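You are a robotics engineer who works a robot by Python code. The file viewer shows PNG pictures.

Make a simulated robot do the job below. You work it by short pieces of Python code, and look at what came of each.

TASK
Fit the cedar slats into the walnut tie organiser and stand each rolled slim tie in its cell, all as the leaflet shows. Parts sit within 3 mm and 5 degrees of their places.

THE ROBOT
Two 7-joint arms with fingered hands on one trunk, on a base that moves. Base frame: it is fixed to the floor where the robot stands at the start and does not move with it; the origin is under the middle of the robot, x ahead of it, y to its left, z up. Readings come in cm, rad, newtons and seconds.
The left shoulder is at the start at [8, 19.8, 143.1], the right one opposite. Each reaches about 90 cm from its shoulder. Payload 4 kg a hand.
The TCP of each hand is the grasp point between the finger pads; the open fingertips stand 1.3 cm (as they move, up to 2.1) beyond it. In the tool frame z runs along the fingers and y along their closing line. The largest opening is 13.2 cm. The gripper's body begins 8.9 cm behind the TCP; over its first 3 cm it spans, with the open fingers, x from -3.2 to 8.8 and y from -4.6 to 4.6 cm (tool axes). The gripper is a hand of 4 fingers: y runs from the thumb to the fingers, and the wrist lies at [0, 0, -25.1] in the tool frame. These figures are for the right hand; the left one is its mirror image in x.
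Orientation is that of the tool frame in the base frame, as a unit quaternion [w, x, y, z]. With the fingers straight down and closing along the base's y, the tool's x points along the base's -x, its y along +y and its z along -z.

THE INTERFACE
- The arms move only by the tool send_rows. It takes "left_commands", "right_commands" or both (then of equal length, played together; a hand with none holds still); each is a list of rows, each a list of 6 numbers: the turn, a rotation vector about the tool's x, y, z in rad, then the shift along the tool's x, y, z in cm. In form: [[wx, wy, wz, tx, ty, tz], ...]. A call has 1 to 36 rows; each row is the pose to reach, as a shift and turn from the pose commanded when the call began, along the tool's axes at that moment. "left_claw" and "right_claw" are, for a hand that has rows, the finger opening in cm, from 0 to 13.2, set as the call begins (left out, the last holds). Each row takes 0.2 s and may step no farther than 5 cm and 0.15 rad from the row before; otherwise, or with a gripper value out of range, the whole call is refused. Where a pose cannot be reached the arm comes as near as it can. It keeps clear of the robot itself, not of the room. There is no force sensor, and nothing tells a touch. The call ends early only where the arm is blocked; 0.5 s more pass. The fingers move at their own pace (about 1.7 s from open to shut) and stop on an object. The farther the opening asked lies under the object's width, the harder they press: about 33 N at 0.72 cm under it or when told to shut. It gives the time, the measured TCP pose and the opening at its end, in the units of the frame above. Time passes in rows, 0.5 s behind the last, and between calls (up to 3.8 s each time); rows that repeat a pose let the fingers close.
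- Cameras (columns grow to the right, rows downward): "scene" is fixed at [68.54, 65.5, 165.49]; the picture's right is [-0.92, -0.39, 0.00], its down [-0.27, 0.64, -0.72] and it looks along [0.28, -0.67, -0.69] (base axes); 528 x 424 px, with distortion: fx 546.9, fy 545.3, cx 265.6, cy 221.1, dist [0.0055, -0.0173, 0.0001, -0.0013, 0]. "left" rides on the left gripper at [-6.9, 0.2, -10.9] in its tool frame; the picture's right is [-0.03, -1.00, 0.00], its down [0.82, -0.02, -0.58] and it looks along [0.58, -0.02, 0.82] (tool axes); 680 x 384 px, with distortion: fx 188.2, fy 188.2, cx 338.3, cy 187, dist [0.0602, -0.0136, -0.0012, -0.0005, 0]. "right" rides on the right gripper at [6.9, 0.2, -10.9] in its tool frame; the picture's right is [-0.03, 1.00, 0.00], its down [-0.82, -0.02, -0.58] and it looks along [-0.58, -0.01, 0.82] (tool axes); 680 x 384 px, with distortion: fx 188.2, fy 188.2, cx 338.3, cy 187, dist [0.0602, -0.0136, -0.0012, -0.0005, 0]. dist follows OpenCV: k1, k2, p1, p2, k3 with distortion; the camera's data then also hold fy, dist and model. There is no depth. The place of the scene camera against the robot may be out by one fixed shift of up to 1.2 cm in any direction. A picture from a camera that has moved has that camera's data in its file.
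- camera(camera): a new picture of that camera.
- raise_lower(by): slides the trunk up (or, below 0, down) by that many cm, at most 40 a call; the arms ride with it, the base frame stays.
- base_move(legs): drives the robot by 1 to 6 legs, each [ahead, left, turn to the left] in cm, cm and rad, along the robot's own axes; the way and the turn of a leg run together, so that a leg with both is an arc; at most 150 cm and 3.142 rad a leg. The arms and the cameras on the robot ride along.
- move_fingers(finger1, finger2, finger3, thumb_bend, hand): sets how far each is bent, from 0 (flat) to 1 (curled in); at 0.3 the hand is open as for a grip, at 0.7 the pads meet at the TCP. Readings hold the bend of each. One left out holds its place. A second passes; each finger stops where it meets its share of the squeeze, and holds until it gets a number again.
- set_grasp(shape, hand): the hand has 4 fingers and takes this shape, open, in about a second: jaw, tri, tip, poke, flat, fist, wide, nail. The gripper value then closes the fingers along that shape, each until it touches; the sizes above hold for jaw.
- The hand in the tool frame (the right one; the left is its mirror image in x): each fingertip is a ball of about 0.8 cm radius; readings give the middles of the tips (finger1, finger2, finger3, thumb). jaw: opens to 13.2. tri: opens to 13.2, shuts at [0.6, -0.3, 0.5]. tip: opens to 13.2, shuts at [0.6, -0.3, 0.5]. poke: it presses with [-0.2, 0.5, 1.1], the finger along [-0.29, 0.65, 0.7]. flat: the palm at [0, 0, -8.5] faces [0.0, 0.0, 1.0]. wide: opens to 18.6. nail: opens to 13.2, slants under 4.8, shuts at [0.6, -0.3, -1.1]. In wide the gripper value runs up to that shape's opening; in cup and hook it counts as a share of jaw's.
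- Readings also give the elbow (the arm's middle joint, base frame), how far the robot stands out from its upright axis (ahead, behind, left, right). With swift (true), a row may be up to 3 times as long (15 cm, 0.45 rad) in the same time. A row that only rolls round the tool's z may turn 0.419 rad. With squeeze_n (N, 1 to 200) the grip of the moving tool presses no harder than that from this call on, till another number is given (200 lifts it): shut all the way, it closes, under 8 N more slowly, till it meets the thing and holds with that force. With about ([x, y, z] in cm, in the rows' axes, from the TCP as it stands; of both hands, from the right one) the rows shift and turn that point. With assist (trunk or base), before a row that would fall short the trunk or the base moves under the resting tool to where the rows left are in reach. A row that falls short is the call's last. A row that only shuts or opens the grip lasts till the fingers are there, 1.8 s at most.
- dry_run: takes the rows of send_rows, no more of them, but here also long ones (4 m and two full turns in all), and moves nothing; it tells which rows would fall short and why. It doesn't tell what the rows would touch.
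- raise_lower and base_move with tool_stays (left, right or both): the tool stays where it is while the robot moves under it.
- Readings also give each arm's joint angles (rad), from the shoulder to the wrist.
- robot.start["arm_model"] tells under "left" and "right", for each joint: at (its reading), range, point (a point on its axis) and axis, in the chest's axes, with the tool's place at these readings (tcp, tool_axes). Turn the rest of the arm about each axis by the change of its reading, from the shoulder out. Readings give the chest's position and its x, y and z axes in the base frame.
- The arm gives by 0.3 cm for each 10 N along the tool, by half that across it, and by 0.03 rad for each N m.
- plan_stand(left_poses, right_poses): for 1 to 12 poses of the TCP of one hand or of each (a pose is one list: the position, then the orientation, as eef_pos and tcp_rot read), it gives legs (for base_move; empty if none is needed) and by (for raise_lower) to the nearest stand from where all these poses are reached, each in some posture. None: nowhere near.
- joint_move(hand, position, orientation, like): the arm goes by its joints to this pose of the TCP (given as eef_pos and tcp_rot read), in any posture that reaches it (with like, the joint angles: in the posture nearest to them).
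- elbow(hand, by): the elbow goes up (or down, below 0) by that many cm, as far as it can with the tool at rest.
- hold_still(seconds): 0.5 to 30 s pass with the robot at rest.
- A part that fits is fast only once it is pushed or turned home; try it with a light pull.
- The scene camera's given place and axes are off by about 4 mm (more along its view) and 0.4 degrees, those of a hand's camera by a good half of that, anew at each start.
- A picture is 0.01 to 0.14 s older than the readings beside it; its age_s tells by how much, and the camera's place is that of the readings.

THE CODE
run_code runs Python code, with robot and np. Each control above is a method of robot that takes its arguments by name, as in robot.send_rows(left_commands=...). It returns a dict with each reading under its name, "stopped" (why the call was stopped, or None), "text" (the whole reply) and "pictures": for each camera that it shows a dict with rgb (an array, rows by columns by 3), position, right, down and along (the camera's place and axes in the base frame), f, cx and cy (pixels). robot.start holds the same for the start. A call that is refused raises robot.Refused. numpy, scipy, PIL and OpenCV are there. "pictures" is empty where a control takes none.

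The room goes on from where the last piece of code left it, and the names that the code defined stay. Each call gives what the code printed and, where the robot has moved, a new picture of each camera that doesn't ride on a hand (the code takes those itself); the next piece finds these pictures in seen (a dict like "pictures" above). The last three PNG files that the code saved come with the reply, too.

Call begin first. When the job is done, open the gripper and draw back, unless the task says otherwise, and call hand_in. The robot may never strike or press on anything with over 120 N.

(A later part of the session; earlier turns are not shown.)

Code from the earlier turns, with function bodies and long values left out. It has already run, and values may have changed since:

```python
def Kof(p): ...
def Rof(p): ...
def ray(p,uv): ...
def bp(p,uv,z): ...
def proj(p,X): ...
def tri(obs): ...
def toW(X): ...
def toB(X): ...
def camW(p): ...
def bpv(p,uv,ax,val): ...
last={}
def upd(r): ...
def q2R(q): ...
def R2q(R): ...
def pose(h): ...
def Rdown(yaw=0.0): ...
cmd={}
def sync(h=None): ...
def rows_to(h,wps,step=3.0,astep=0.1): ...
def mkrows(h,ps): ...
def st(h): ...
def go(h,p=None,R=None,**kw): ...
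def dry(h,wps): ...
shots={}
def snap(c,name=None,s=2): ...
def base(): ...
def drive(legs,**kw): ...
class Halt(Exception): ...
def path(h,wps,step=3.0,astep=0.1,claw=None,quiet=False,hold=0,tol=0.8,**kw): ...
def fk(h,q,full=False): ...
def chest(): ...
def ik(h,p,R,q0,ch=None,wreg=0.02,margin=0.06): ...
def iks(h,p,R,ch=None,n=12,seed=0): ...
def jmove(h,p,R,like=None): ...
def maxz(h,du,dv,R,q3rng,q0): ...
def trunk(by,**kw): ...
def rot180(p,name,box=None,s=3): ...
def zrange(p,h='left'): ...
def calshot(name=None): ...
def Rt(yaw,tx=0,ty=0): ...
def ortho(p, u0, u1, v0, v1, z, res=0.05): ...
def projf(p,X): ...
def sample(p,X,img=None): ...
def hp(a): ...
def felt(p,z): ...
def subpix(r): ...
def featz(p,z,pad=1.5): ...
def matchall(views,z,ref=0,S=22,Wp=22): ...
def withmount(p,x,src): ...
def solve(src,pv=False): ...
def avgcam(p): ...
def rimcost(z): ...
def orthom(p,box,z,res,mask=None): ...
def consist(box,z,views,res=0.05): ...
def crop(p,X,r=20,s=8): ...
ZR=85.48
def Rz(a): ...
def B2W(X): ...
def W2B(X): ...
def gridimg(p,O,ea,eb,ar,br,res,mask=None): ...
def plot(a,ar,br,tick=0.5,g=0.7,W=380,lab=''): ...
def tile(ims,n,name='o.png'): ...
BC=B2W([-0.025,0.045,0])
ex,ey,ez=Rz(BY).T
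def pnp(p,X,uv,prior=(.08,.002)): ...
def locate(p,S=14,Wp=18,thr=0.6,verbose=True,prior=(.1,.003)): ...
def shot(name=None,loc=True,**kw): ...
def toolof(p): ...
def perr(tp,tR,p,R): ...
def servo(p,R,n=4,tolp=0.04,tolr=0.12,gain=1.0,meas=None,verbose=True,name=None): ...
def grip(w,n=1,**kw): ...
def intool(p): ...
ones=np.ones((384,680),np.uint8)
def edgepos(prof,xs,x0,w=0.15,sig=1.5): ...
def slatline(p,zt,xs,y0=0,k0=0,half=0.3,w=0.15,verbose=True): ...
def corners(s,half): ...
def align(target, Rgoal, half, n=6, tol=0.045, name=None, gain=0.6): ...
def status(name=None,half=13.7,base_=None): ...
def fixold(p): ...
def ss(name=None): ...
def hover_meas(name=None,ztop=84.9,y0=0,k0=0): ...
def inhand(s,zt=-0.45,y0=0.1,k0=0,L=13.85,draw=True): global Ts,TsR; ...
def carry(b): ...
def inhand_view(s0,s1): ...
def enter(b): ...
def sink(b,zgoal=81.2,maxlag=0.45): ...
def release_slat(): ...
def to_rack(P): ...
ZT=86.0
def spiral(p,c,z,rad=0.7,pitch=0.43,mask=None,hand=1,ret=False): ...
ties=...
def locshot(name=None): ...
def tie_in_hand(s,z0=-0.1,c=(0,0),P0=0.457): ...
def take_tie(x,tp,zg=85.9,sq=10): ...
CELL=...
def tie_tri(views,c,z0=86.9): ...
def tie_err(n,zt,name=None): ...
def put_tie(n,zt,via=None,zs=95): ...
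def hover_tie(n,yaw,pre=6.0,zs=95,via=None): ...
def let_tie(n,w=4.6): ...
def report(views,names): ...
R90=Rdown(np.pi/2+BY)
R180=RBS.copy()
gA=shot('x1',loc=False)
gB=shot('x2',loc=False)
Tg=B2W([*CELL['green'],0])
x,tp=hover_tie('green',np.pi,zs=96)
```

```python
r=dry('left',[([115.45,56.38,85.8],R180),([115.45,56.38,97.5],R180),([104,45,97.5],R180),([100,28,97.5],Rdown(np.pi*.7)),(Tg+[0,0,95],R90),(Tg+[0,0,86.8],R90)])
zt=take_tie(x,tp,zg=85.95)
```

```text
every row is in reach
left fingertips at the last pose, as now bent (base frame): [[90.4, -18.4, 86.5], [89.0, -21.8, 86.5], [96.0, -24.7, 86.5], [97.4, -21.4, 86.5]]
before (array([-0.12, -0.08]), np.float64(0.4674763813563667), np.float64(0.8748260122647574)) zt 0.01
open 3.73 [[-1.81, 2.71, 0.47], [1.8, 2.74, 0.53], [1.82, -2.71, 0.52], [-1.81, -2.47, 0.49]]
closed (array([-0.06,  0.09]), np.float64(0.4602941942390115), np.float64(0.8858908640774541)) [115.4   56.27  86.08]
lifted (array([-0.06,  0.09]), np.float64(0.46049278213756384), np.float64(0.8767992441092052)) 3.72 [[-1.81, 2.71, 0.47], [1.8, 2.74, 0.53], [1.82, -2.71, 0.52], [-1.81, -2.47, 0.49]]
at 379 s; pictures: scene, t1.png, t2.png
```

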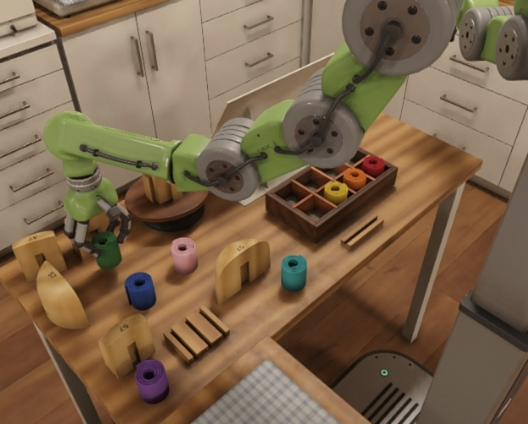

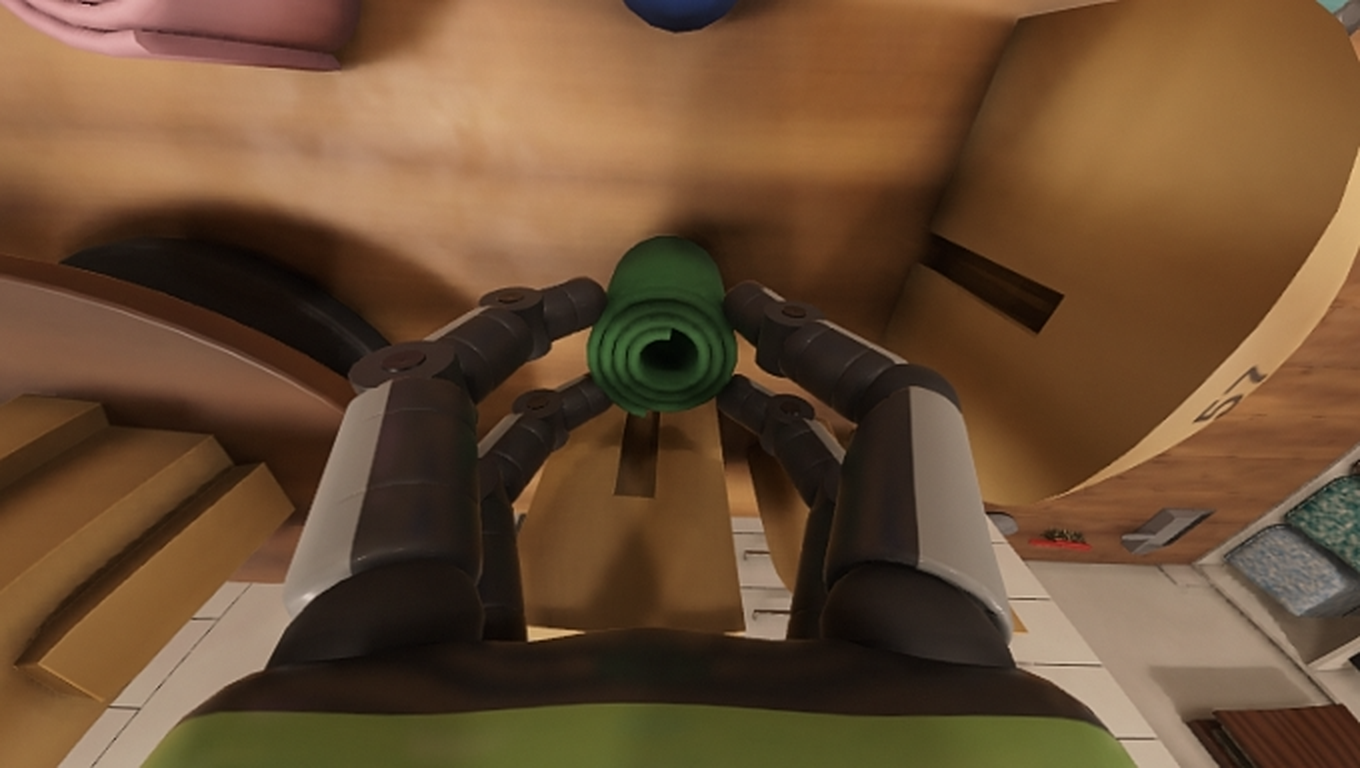

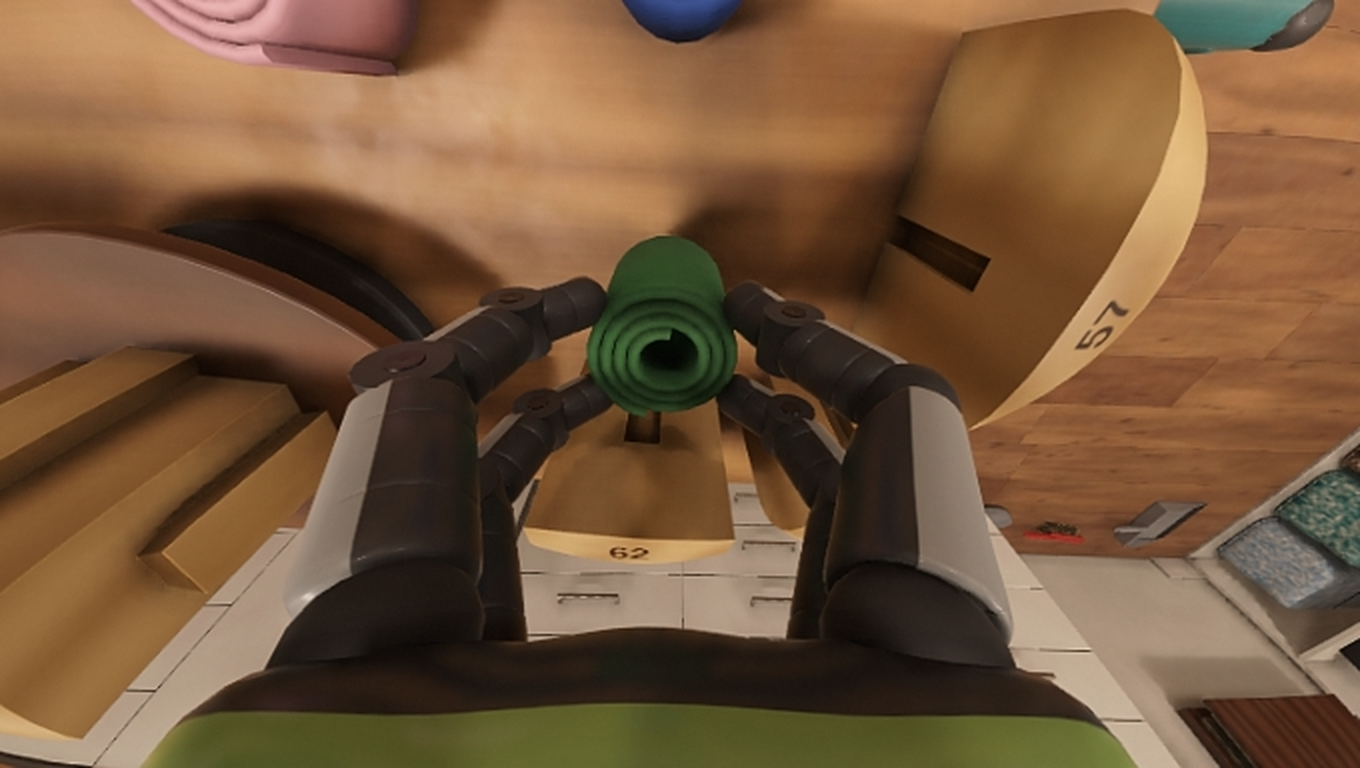

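```python
RBS=R90
put_tie('green',zt,zs=96.5,via=[([105,47,96.5],R180),([102,30,96.5],Rdown(np.pi*.75))])
s=shots['u0']
tile([plot(gridimg(s,BC+[0,0,ZR],ey,ex,(2,16),(-8.2,8.2),0.03,ones),(2,16),(-8.2,8.2),W=700,tick=1)],1,'o2.png')
report([s],['yellow'])
```

```text
green nloc 0 inhand [-0.04  0.07] 0.452 err [0.07 0.31] tcpz 92.82 botz 86.86 tilt [-0.07 -0.04 -0.11] lag 0.1
  green nloc 0 inhand [-0.03  0.08] 0.454 err [-0.07  0.07] tcpz 90.31 botz 84.36 tilt [-0.13 -0.01 -0.06] lag 0.11
  green nloc 0 inhand [-0.03  0.07] 0.457 err [-0.04 -0.01] tcpz 88.16 botz 82.2 tilt [-0.11 -0.02 -0.05] lag 0.27
  green nloc 0 inhand [-0.04  0.08] 0.457 err [-0.04  0.06] tcpz 87.38 botz 81.42 tilt [-0.15 -0.07  0.01] lag 0.25
  green nloc 0 inhand [-0.02  0.07] 0.456 err [0.03 0.04] tcpz 87.21 botz 81.26 tilt [-0.02  0.02 -0.07] lag 0.35
yellow [[-0.15, 0.04, 0.95]]
at 391 s; pictures: scene, u0.png, o2.png
```

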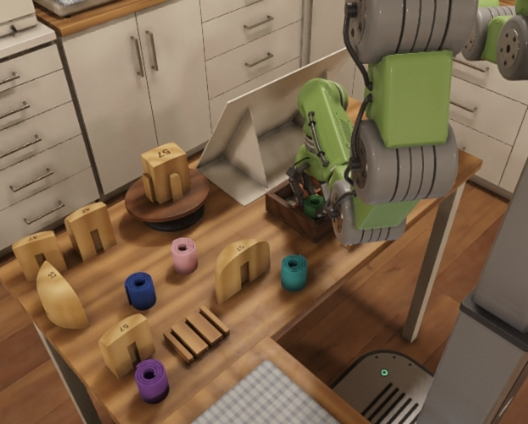

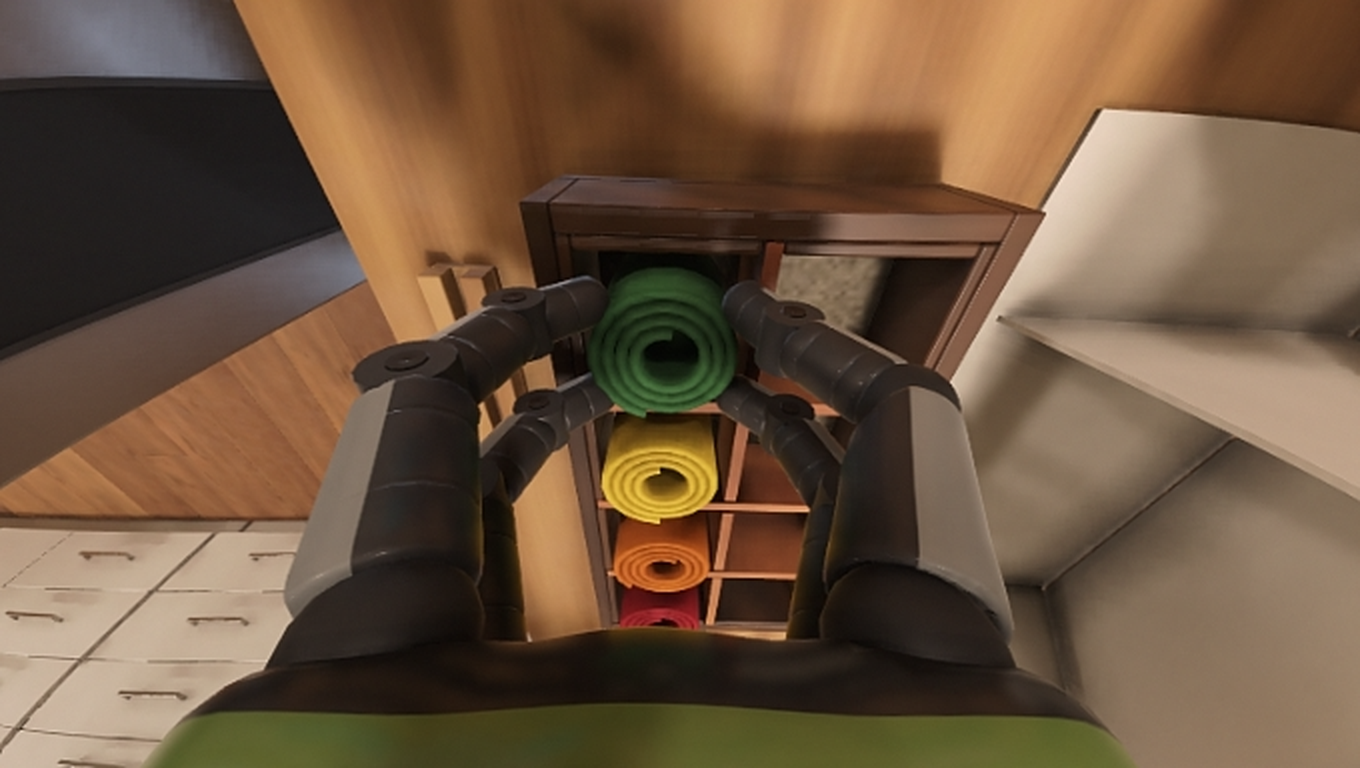

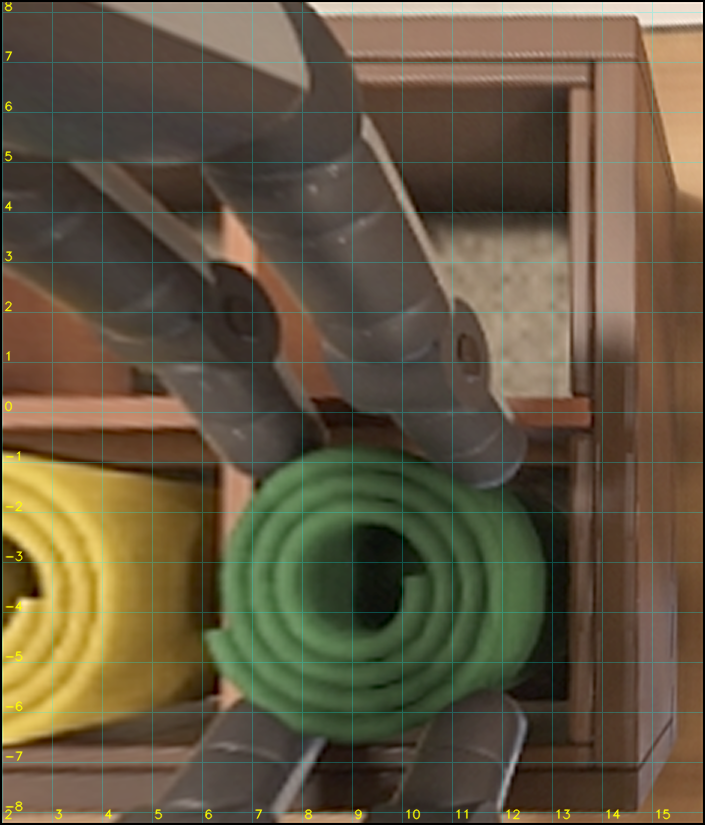

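```python
let_tie('green')
go('left',B2W([0,6,95]),R180,hold=2,quiet=True);s=locshot('w1');print(s['nloc']);report([s],['orange','yellow','green'])
RBS=R180
x,tp=hover_tie('pink',np.pi,zs=96,via=[([102,30,96],R180)])
```

```text
open 4.61 [[-1.86, 3.09, 0.5], [1.85, 3.08, 0.54], [1.82, -3.06, 0.49], [-1.89, -3.07, 0.51]]
  released err [ 0.   -0.07] 0.462 0.91
  final err [0.04 0.03] 0.459 0.93 nloc 0
13
orange [[0.06, -0.03, 0.96]]
yellow [[-0.07, 0.11, 0.95]]
green [[0.04, -0.03, 0.94]]
pink from above [105.33  44.54] 0.95
pink centre [105.36  44.41] pitch 0.468 q 0.94 nloc 0 tcp [105.51  43.98  89.07] tilt [0.13 0.2  0.03] open 5.94
pink centre [105.34  44.48] pitch 0.463 q 0.93 nloc 0 tcp [105.3   44.58  87.66]
left p=[105.31  44.6   87.61] err=[-0.15 -0.13  0.06] rerr=[0.09 0.13 0.09] open=5.94 q=[0.243, -0.148, 0.527, 1.326, 2.419, 2.107, 0.609] elb=[ 75.32  37.38 112.3 ] chestz=143.18
at 404 s; pictures: scene, u2.png, w1.png, t0.png
```

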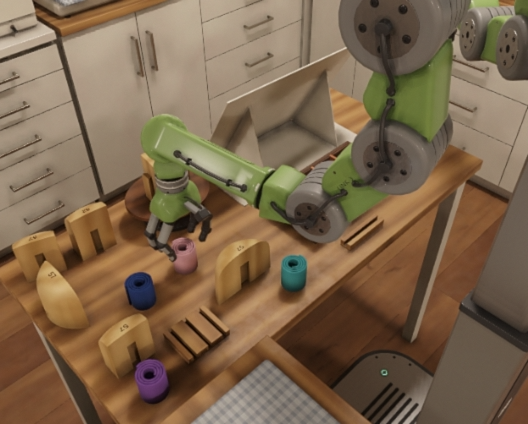

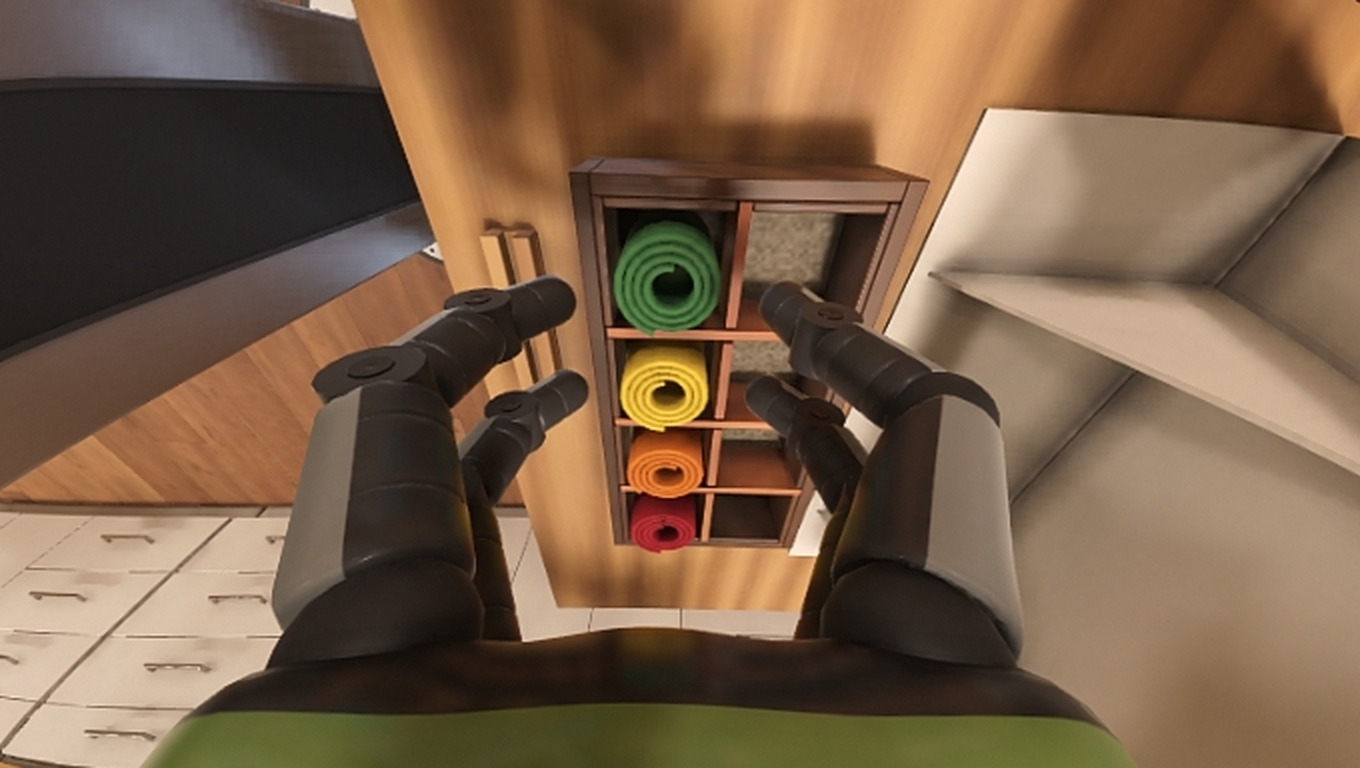

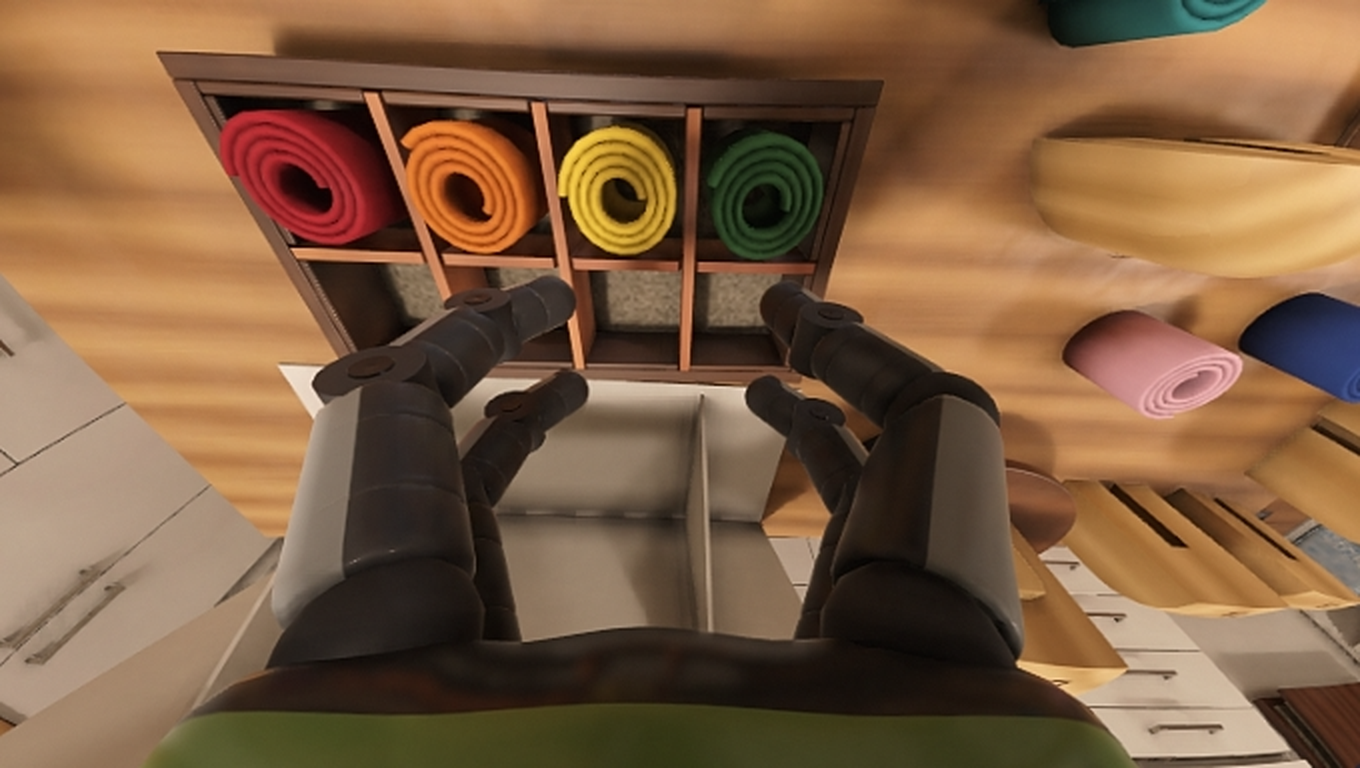

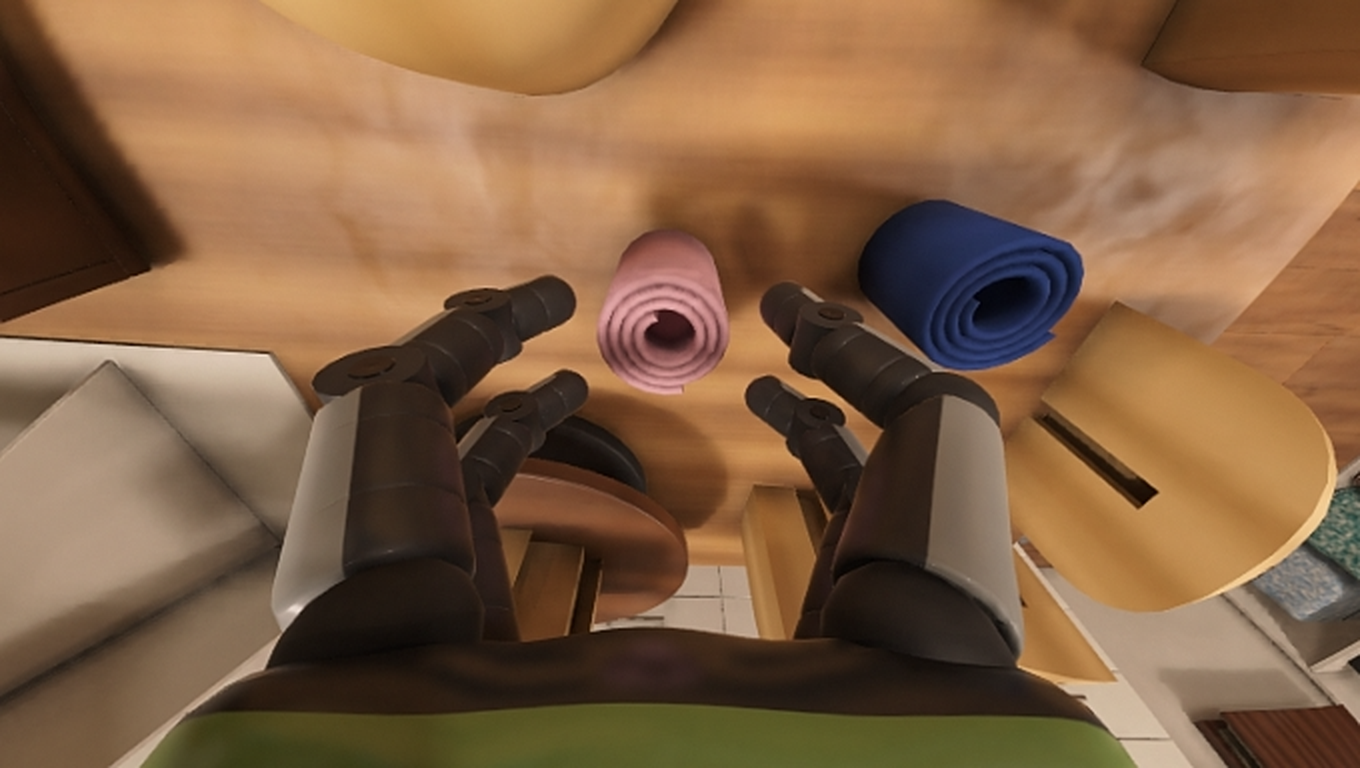

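```python
zt=take_tie(x,tp,zg=85.95)
assert 3.5<last['left_opening']<4.4
put_tie('pink',zt,via=[([103,30,95],R180)])
report([shots['u0']],['green','yellow'])
let_tie('pink')
report([shots['u2']],['green','yellow'])
```

```text
before (array([-0.06,  0.12]), np.float64(0.47046095599338755), np.float64(0.9097830521201162)) zt 0.06
open 3.68 [[-1.74, 2.72, 0.51], [1.78, 2.63, 0.51], [1.75, -2.7, 0.43], [-1.95, -2.47, 0.44]]
closed (array([-0.04,  0.02]), np.float64(0.46785537534924904), np.float64(0.927400787275873)) [105.42  44.55  86.06]
lifted (array([-0.03,  0.02]), np.float64(0.46797709029807555), np.float64(0.9261117308842466)) 3.68 [[-1.74, 2.72, 0.51], [1.78, 2.63, 0.51], [1.75, -2.7, 0.43], [-1.95, -2.47, 0.44]]
  pink nloc 0 inhand [ 0.01 -0.  ] 0.466 err [-0.13  0.22] tcpz 92.77 botz 86.77 tilt [-0.21 -0.11 -0.03] lag 0.05
  pink nloc 0 inhand [0. 0.] 0.466 err [-0.07  0.04] tcpz 90.36 botz 84.35 tilt [-0.14 -0.03 -0.01] lag 0.11
  pink nloc 0 inhand [0. 0.] 0.465 err [0.1  0.09] tcpz 88.07 botz 82.06 tilt [-0.25 -0.12 -0.04] lag 0.18
  pink nloc 0 inhand [0. 0.] 0.465 err [-0.01  0.04] tcpz 87.45 botz 81.45 tilt [-0.16 -0.12 -0.03] lag 0.19
  pink nloc 0 inhand [0.01 0.01] 0.468 err [-0.01  0.02] tcpz 87.29 botz 81.28 tilt [-0.2  -0.12 -0.05] lag 0.31
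green [[-0.02, -0.06, 0.8]]
yellow [[-0.12, 0.05, 0.73]]
open 4.53 [[-1.73, 3.05, 0.58], [1.81, 3.07, 0.46], [1.71, -2.98, 0.52], [-1.97, -2.98, 0.43]]
  released err [ 0.07 -0.03] 0.468 0.91
  final err [ 0.1  -0.06] 0.464 0.94 nloc 14
green [[0.0, -0.09, 0.92]]
yellow [[-0.1, 0.03, 0.9]]
at 422 s; pictures: scene, u0.png, u1.png, u2.png
```

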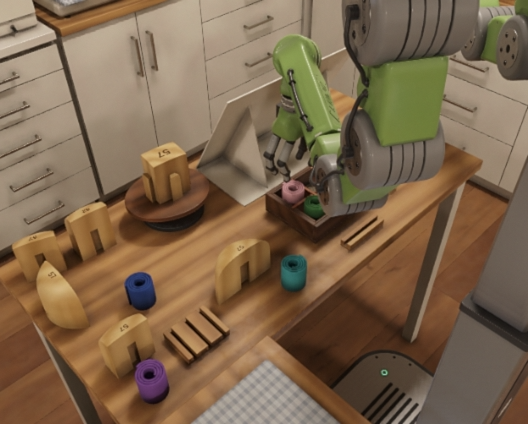

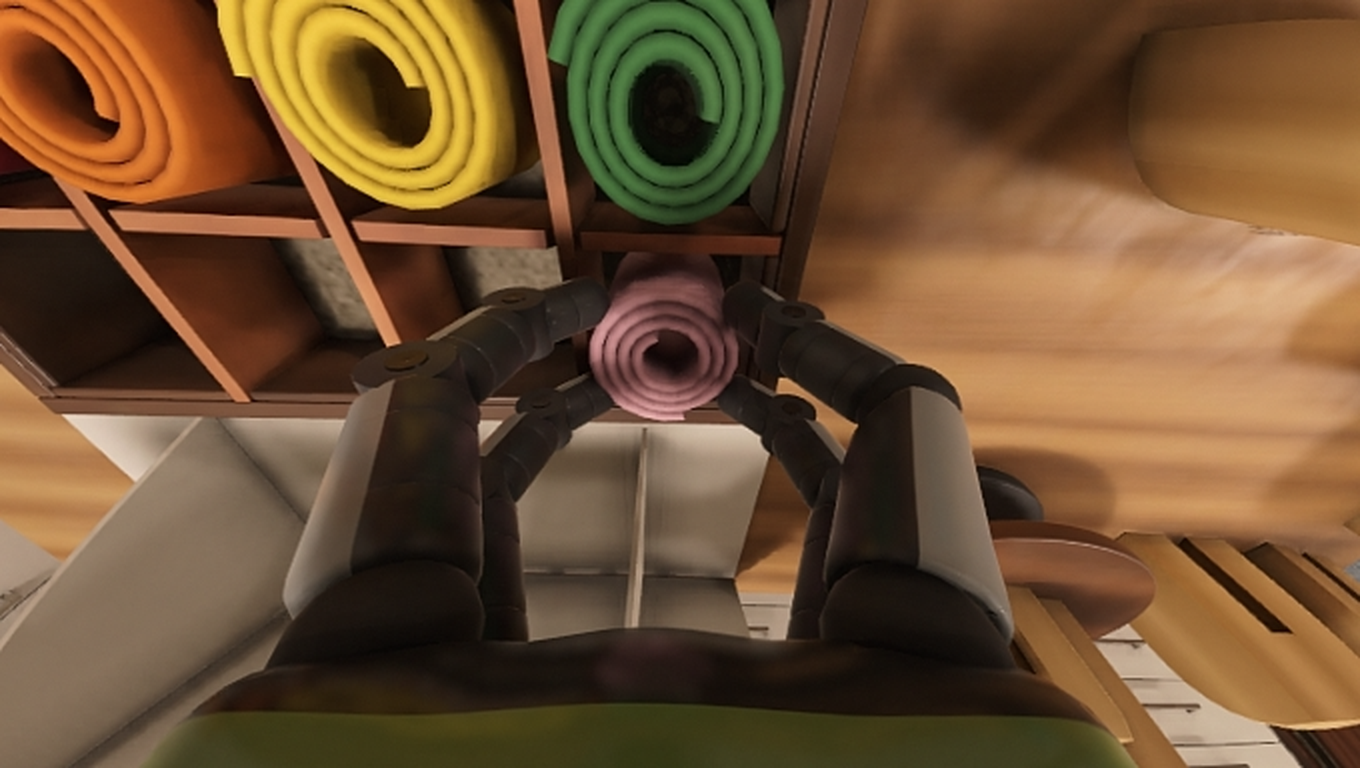

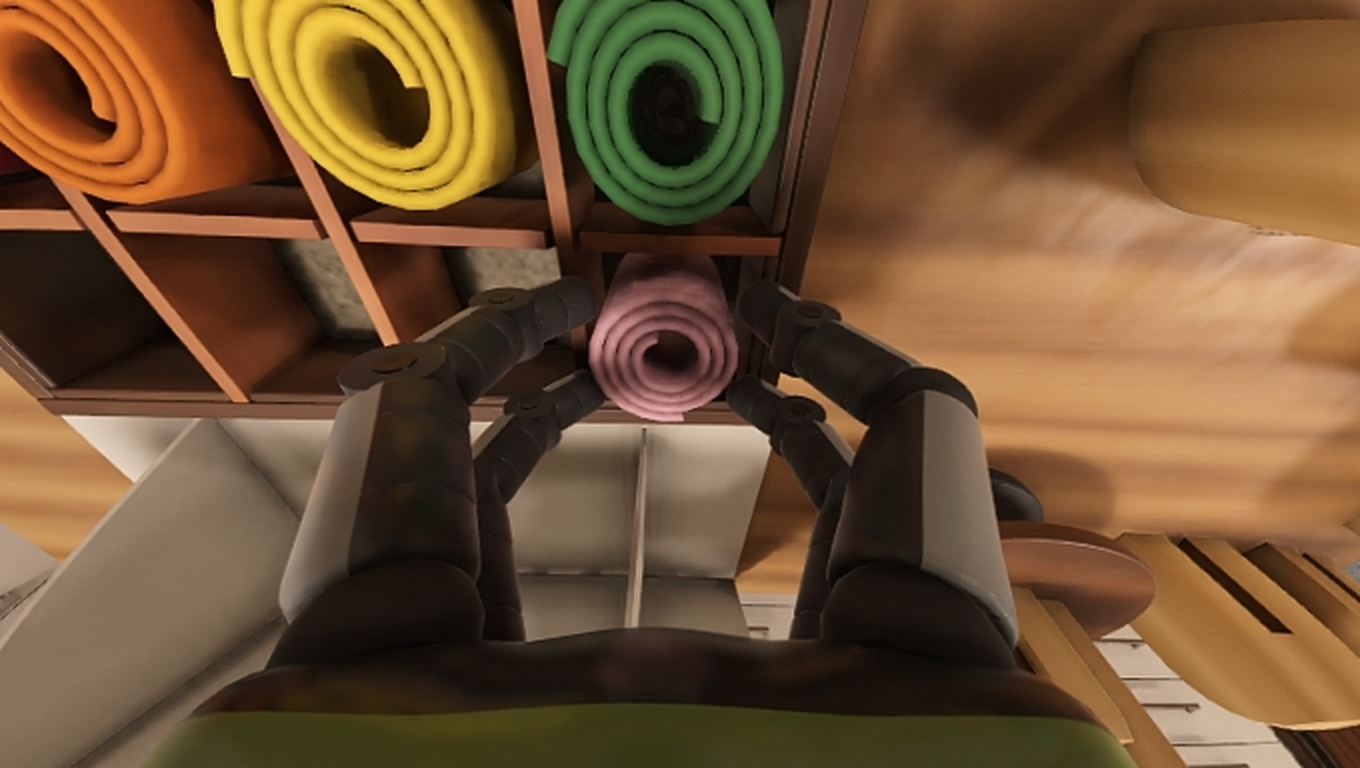

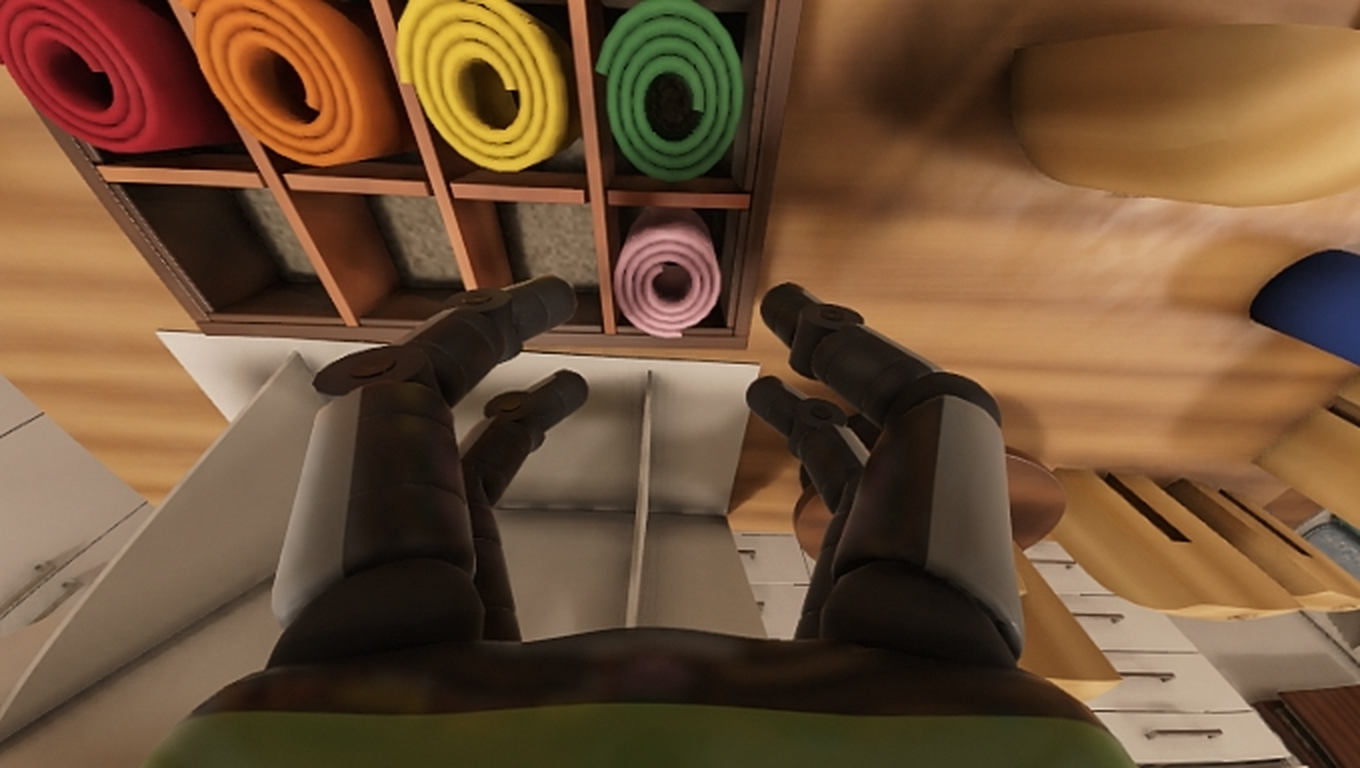

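```python
ties['purple']=(86.4,66.65)
r=dry('left',[([101.4,16,97],R180),([102,30,97],R180),([100,52,97],R180),([88,62,97],R180),([86.4,66.65,97],R180),([86.4,66.65,85.8],R180)])
assert 'every row' in r['text']
x,tp=hover_tie('purple',np.pi,zs=97,via=[([102,30,97],R180),([100,52,97],R180),([88,62,97],R180)])
```

```text
every row is in reach
left fingertips at the last pose, as now bent (base frame): [[102.0, 25.5, 85.6], [105.3, 24.1, 85.6], [108.3, 31.1, 85.6], [105.0, 32.5, 85.6]]
purple from above [86.37 66.51] 0.93
purple centre [86.25 66.58] pitch 0.462 q 0.91 nloc 0 tcp [86.46 66.29 89.18] tilt [0.34 0.19 0.08] open 5.95
purple centre [86.31 66.56] pitch 0.46 q 0.91 nloc 0 tcp [86.35 66.61 87.74]
left p=[86.28 66.61 87.71] err=[-0.11 -0.19  0.27] rerr=[0.31 0.18 0.09] open=5.95 q=[1.049, -0.29, 0.688, 1.283, 2.438, 2.068, -0.175] elb=[ 70.79  40.03 112.86] chestz=143.24
at 429 s; pictures: scene, t0.png
```

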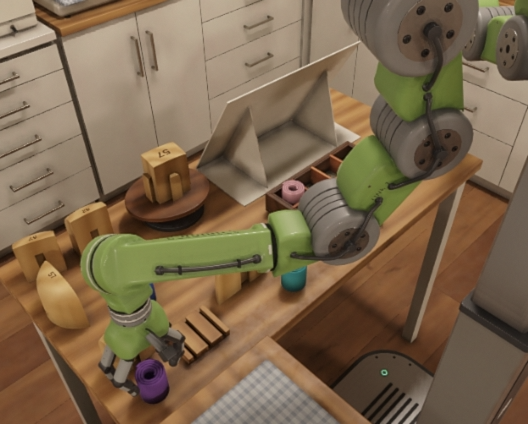

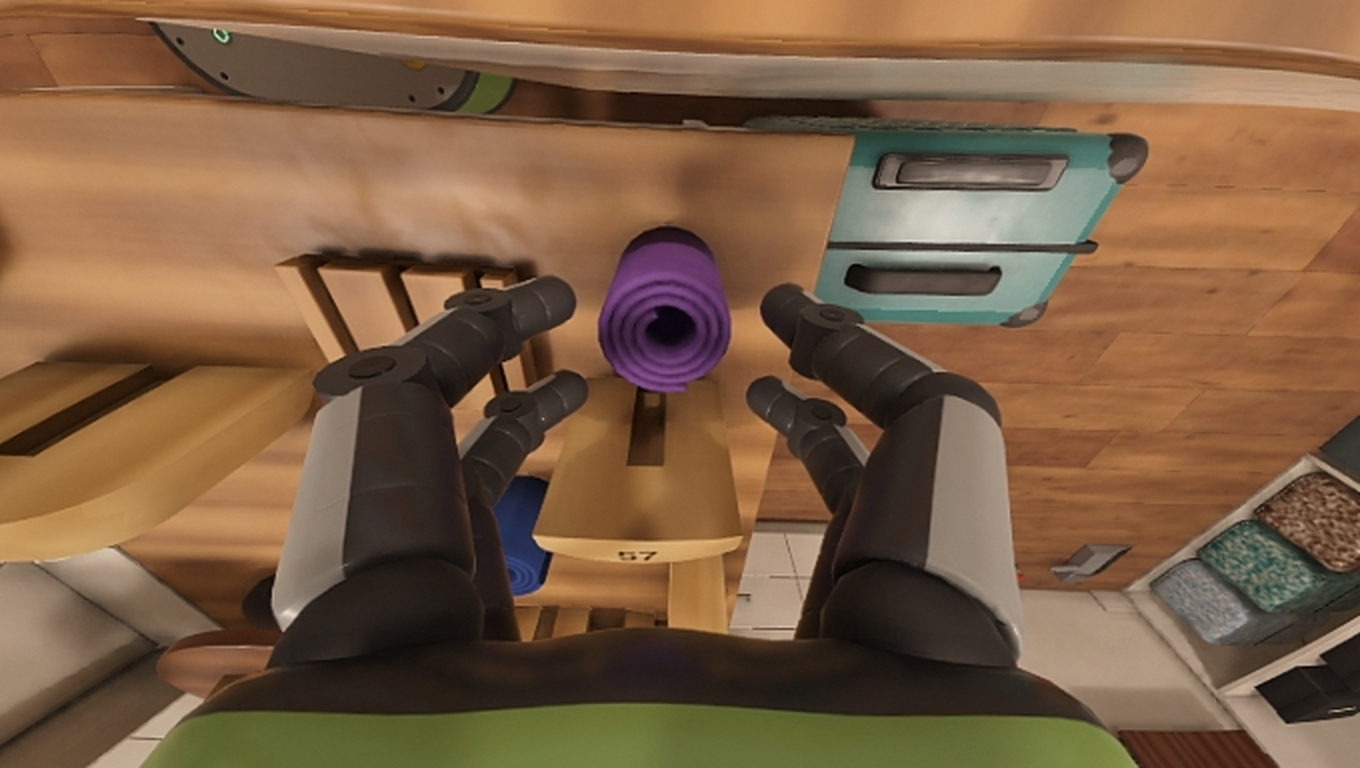

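```python
zt=take_tie(x,tp,zg=86.0)
assert 3.5<last['left_opening']<4.4
put_tie('purple',zt,zs=97.5,via=[([88.5,60,97.5],R180),([102,52,97.5],R180),([103,30,96],R180)])
report([shots['u0']],['green','yellow','orange'])
let_tie('purple',4.4)
report([shots['u2']],['green','yellow','pink'])
```

```text
before (array([-0.04, -0.06]), np.float64(0.45819075252622077), np.float64(0.90231781774236)) zt -0.09
open 3.88 [[-1.86, 2.67, 0.39], [1.78, 2.64, 0.54], [1.78, -2.78, 0.5], [-1.82, -2.56, 0.54]]
closed (array([ 0.01, -0.03]), np.float64(0.45795341936643086), np.float64(0.904993511115628)) [86.26 66.5  85.91]
lifted (array([ 0.  , -0.02]), np.float64(0.4579647777810887), np.float64(0.8984598237924398)) 3.86 [[-1.87, 2.64, 0.52], [1.78, 2.64, 0.54], [1.78, -2.78, 0.5], [-1.82, -2.56, 0.54]]
  purple nloc 12 inhand [ 0.03 -0.02] 0.465 err [-0.06  0.22] tcpz 92.92 botz 87.07 tilt [-0.27  0.15  0.08] lag 0.2
  purple nloc 0 inhand [ 0.04 -0.01] 0.466 err [-0.15 -0.05] tcpz 90.36 botz 84.51 tilt [-0.14  0.09 -0.04] lag 0.27
  purple nloc 0 inhand [ 0.05 -0.01] 0.467 err [0.13 0.17] tcpz 87.94 botz 82.09 tilt [-0.18  0.11  0.01] lag 0.21
  purple nloc 0 inhand [ 0.05 -0.01] 0.468 err [0.02 0.1 ] tcpz 87.27 botz 81.41 tilt [-0.16  0.14  0.09] lag 0.18
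  purple nloc 0 inhand [0.04 0.  ] 0.464 err [-0.07 -0.  ] tcpz 87.21 botz 81.35 tilt [-0.2   0.12  0.03] lag 0.12
  purple nloc 0 inhand [ 0.04 -0.  ] 0.464 err [-0.05 -0.03] tcpz 87.15 botz 81.29 tilt [-0.18  0.09  0.01] lag 0.26
green [[0.07, -0.06, 0.85]]
yellow [[-0.02, 0.06, 0.77]]
orange [[0.1, -0.06, 0.79]]
open 4.28 [[-1.78, 2.82, 0.55], [1.84, 3.03, 0.42], [1.83, -2.99, 0.49], [-1.78, -2.76, 0.57]]
  released err [0.12 0.06] 0.466 0.92
  final err [ 0.22 -0.03] 0.469 0.95 nloc 12
green [[-0.08, 0.23, 0.93]]
yellow [[-0.15, 0.08, 0.92]]
pink [[0.24, 0.24, 0.56]]
at 452 s; pictures: scene, u0.png, u1.png, u2.png
```

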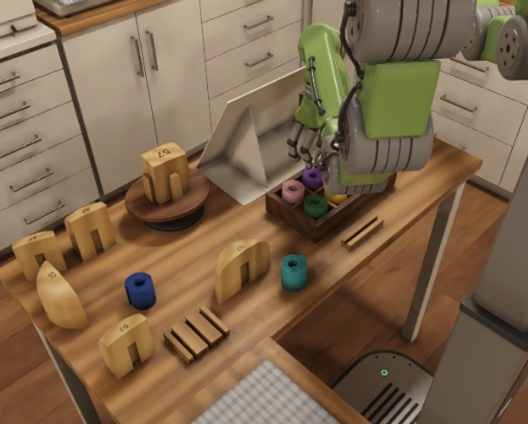

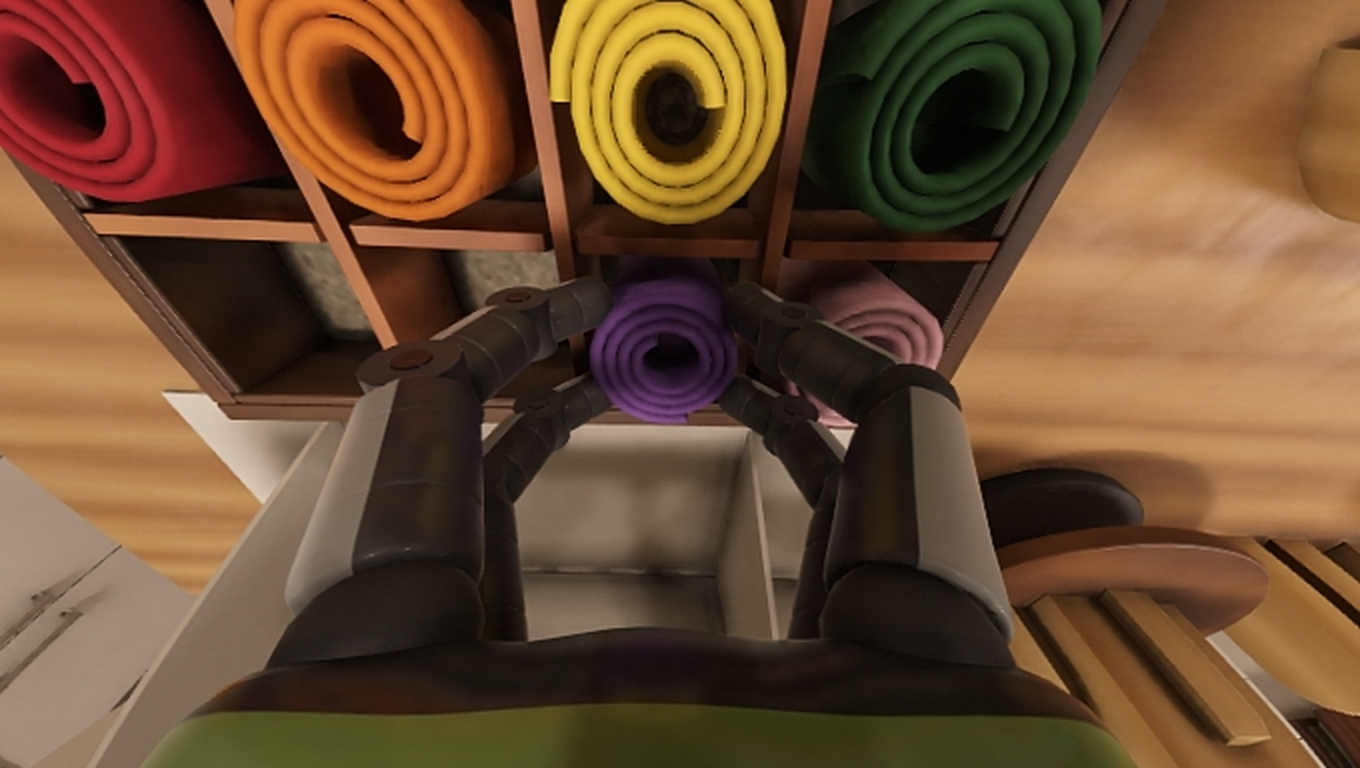

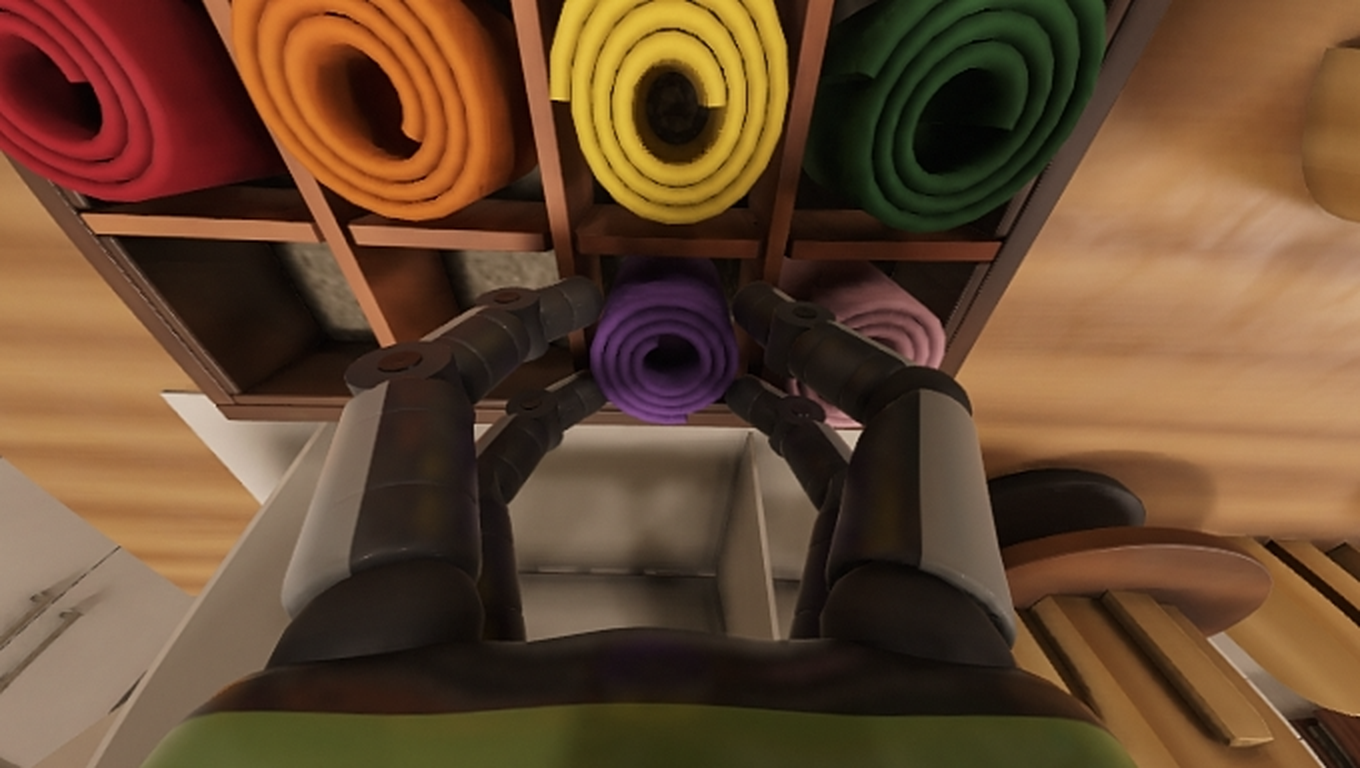

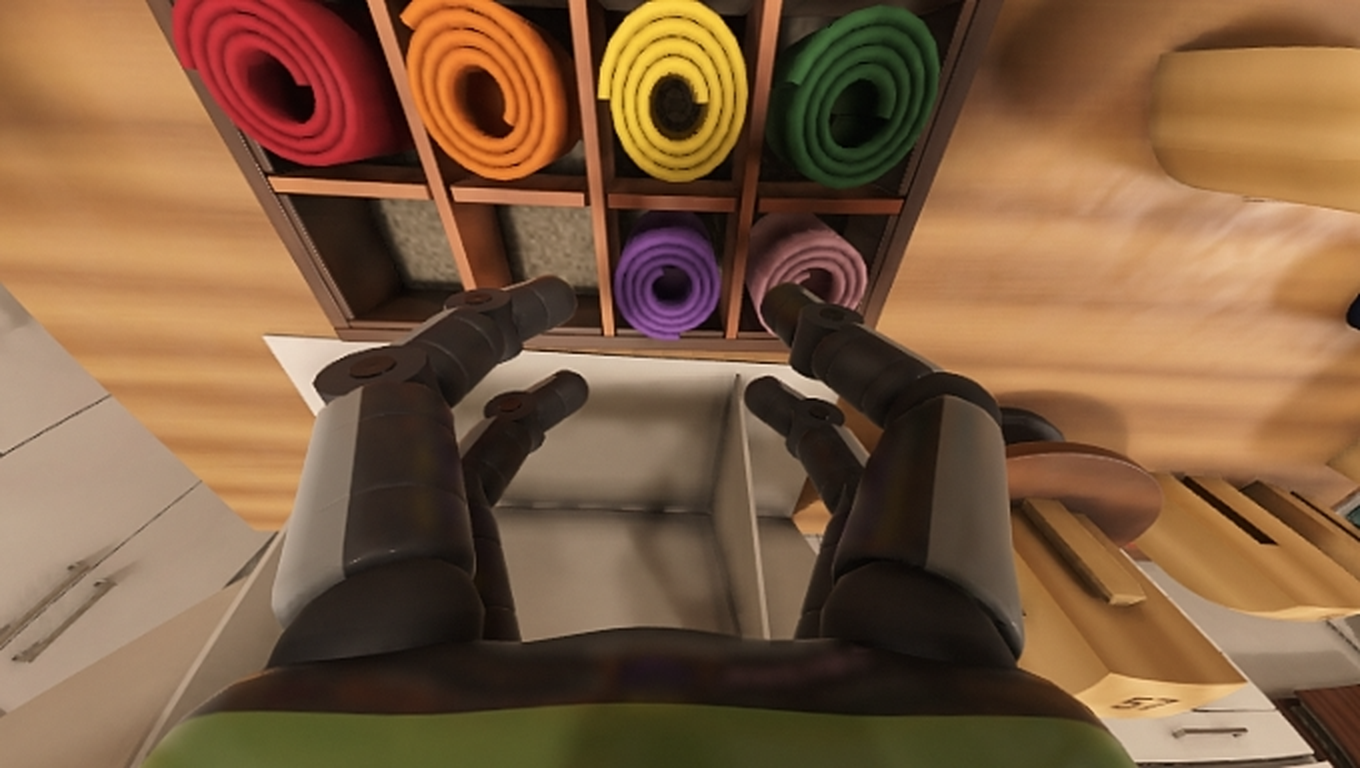

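```python
def locshot(name=None):
    p0=shot(name,loc=False);p=locate(p0,verbose=False)
    if p['nloc']<25: p=p0;p['nloc']=0
    if name: shots[name]=p
    return p
x,tp=hover_tie('blue',np.pi,zs=96,via=[([103,30,96],R180)])
```

```text
blue from above [103.91  56.3 ] 0.95
blue centre [103.87  56.26] pitch 0.458 q 0.93 nloc 0 tcp [104.12  56.01  89.16] tilt [ 0.03  0.16 -0.1 ] open 5.95
blue centre [103.88  56.23] pitch 0.456 q 0.92 nloc 0 tcp [103.82  56.15  87.62]
left p=[103.81  56.11  87.69] err=[-0.09 -0.26  0.23] rerr=[ 0.11  0.02 -0.16] open=5.95 q=[0.532, -0.047, 0.524, 1.201, 2.443, 2.065, 0.342] elb=[ 77.13  40.41 113.11] chestz=143.2
at 459 s; pictures: scene, t0.png
```

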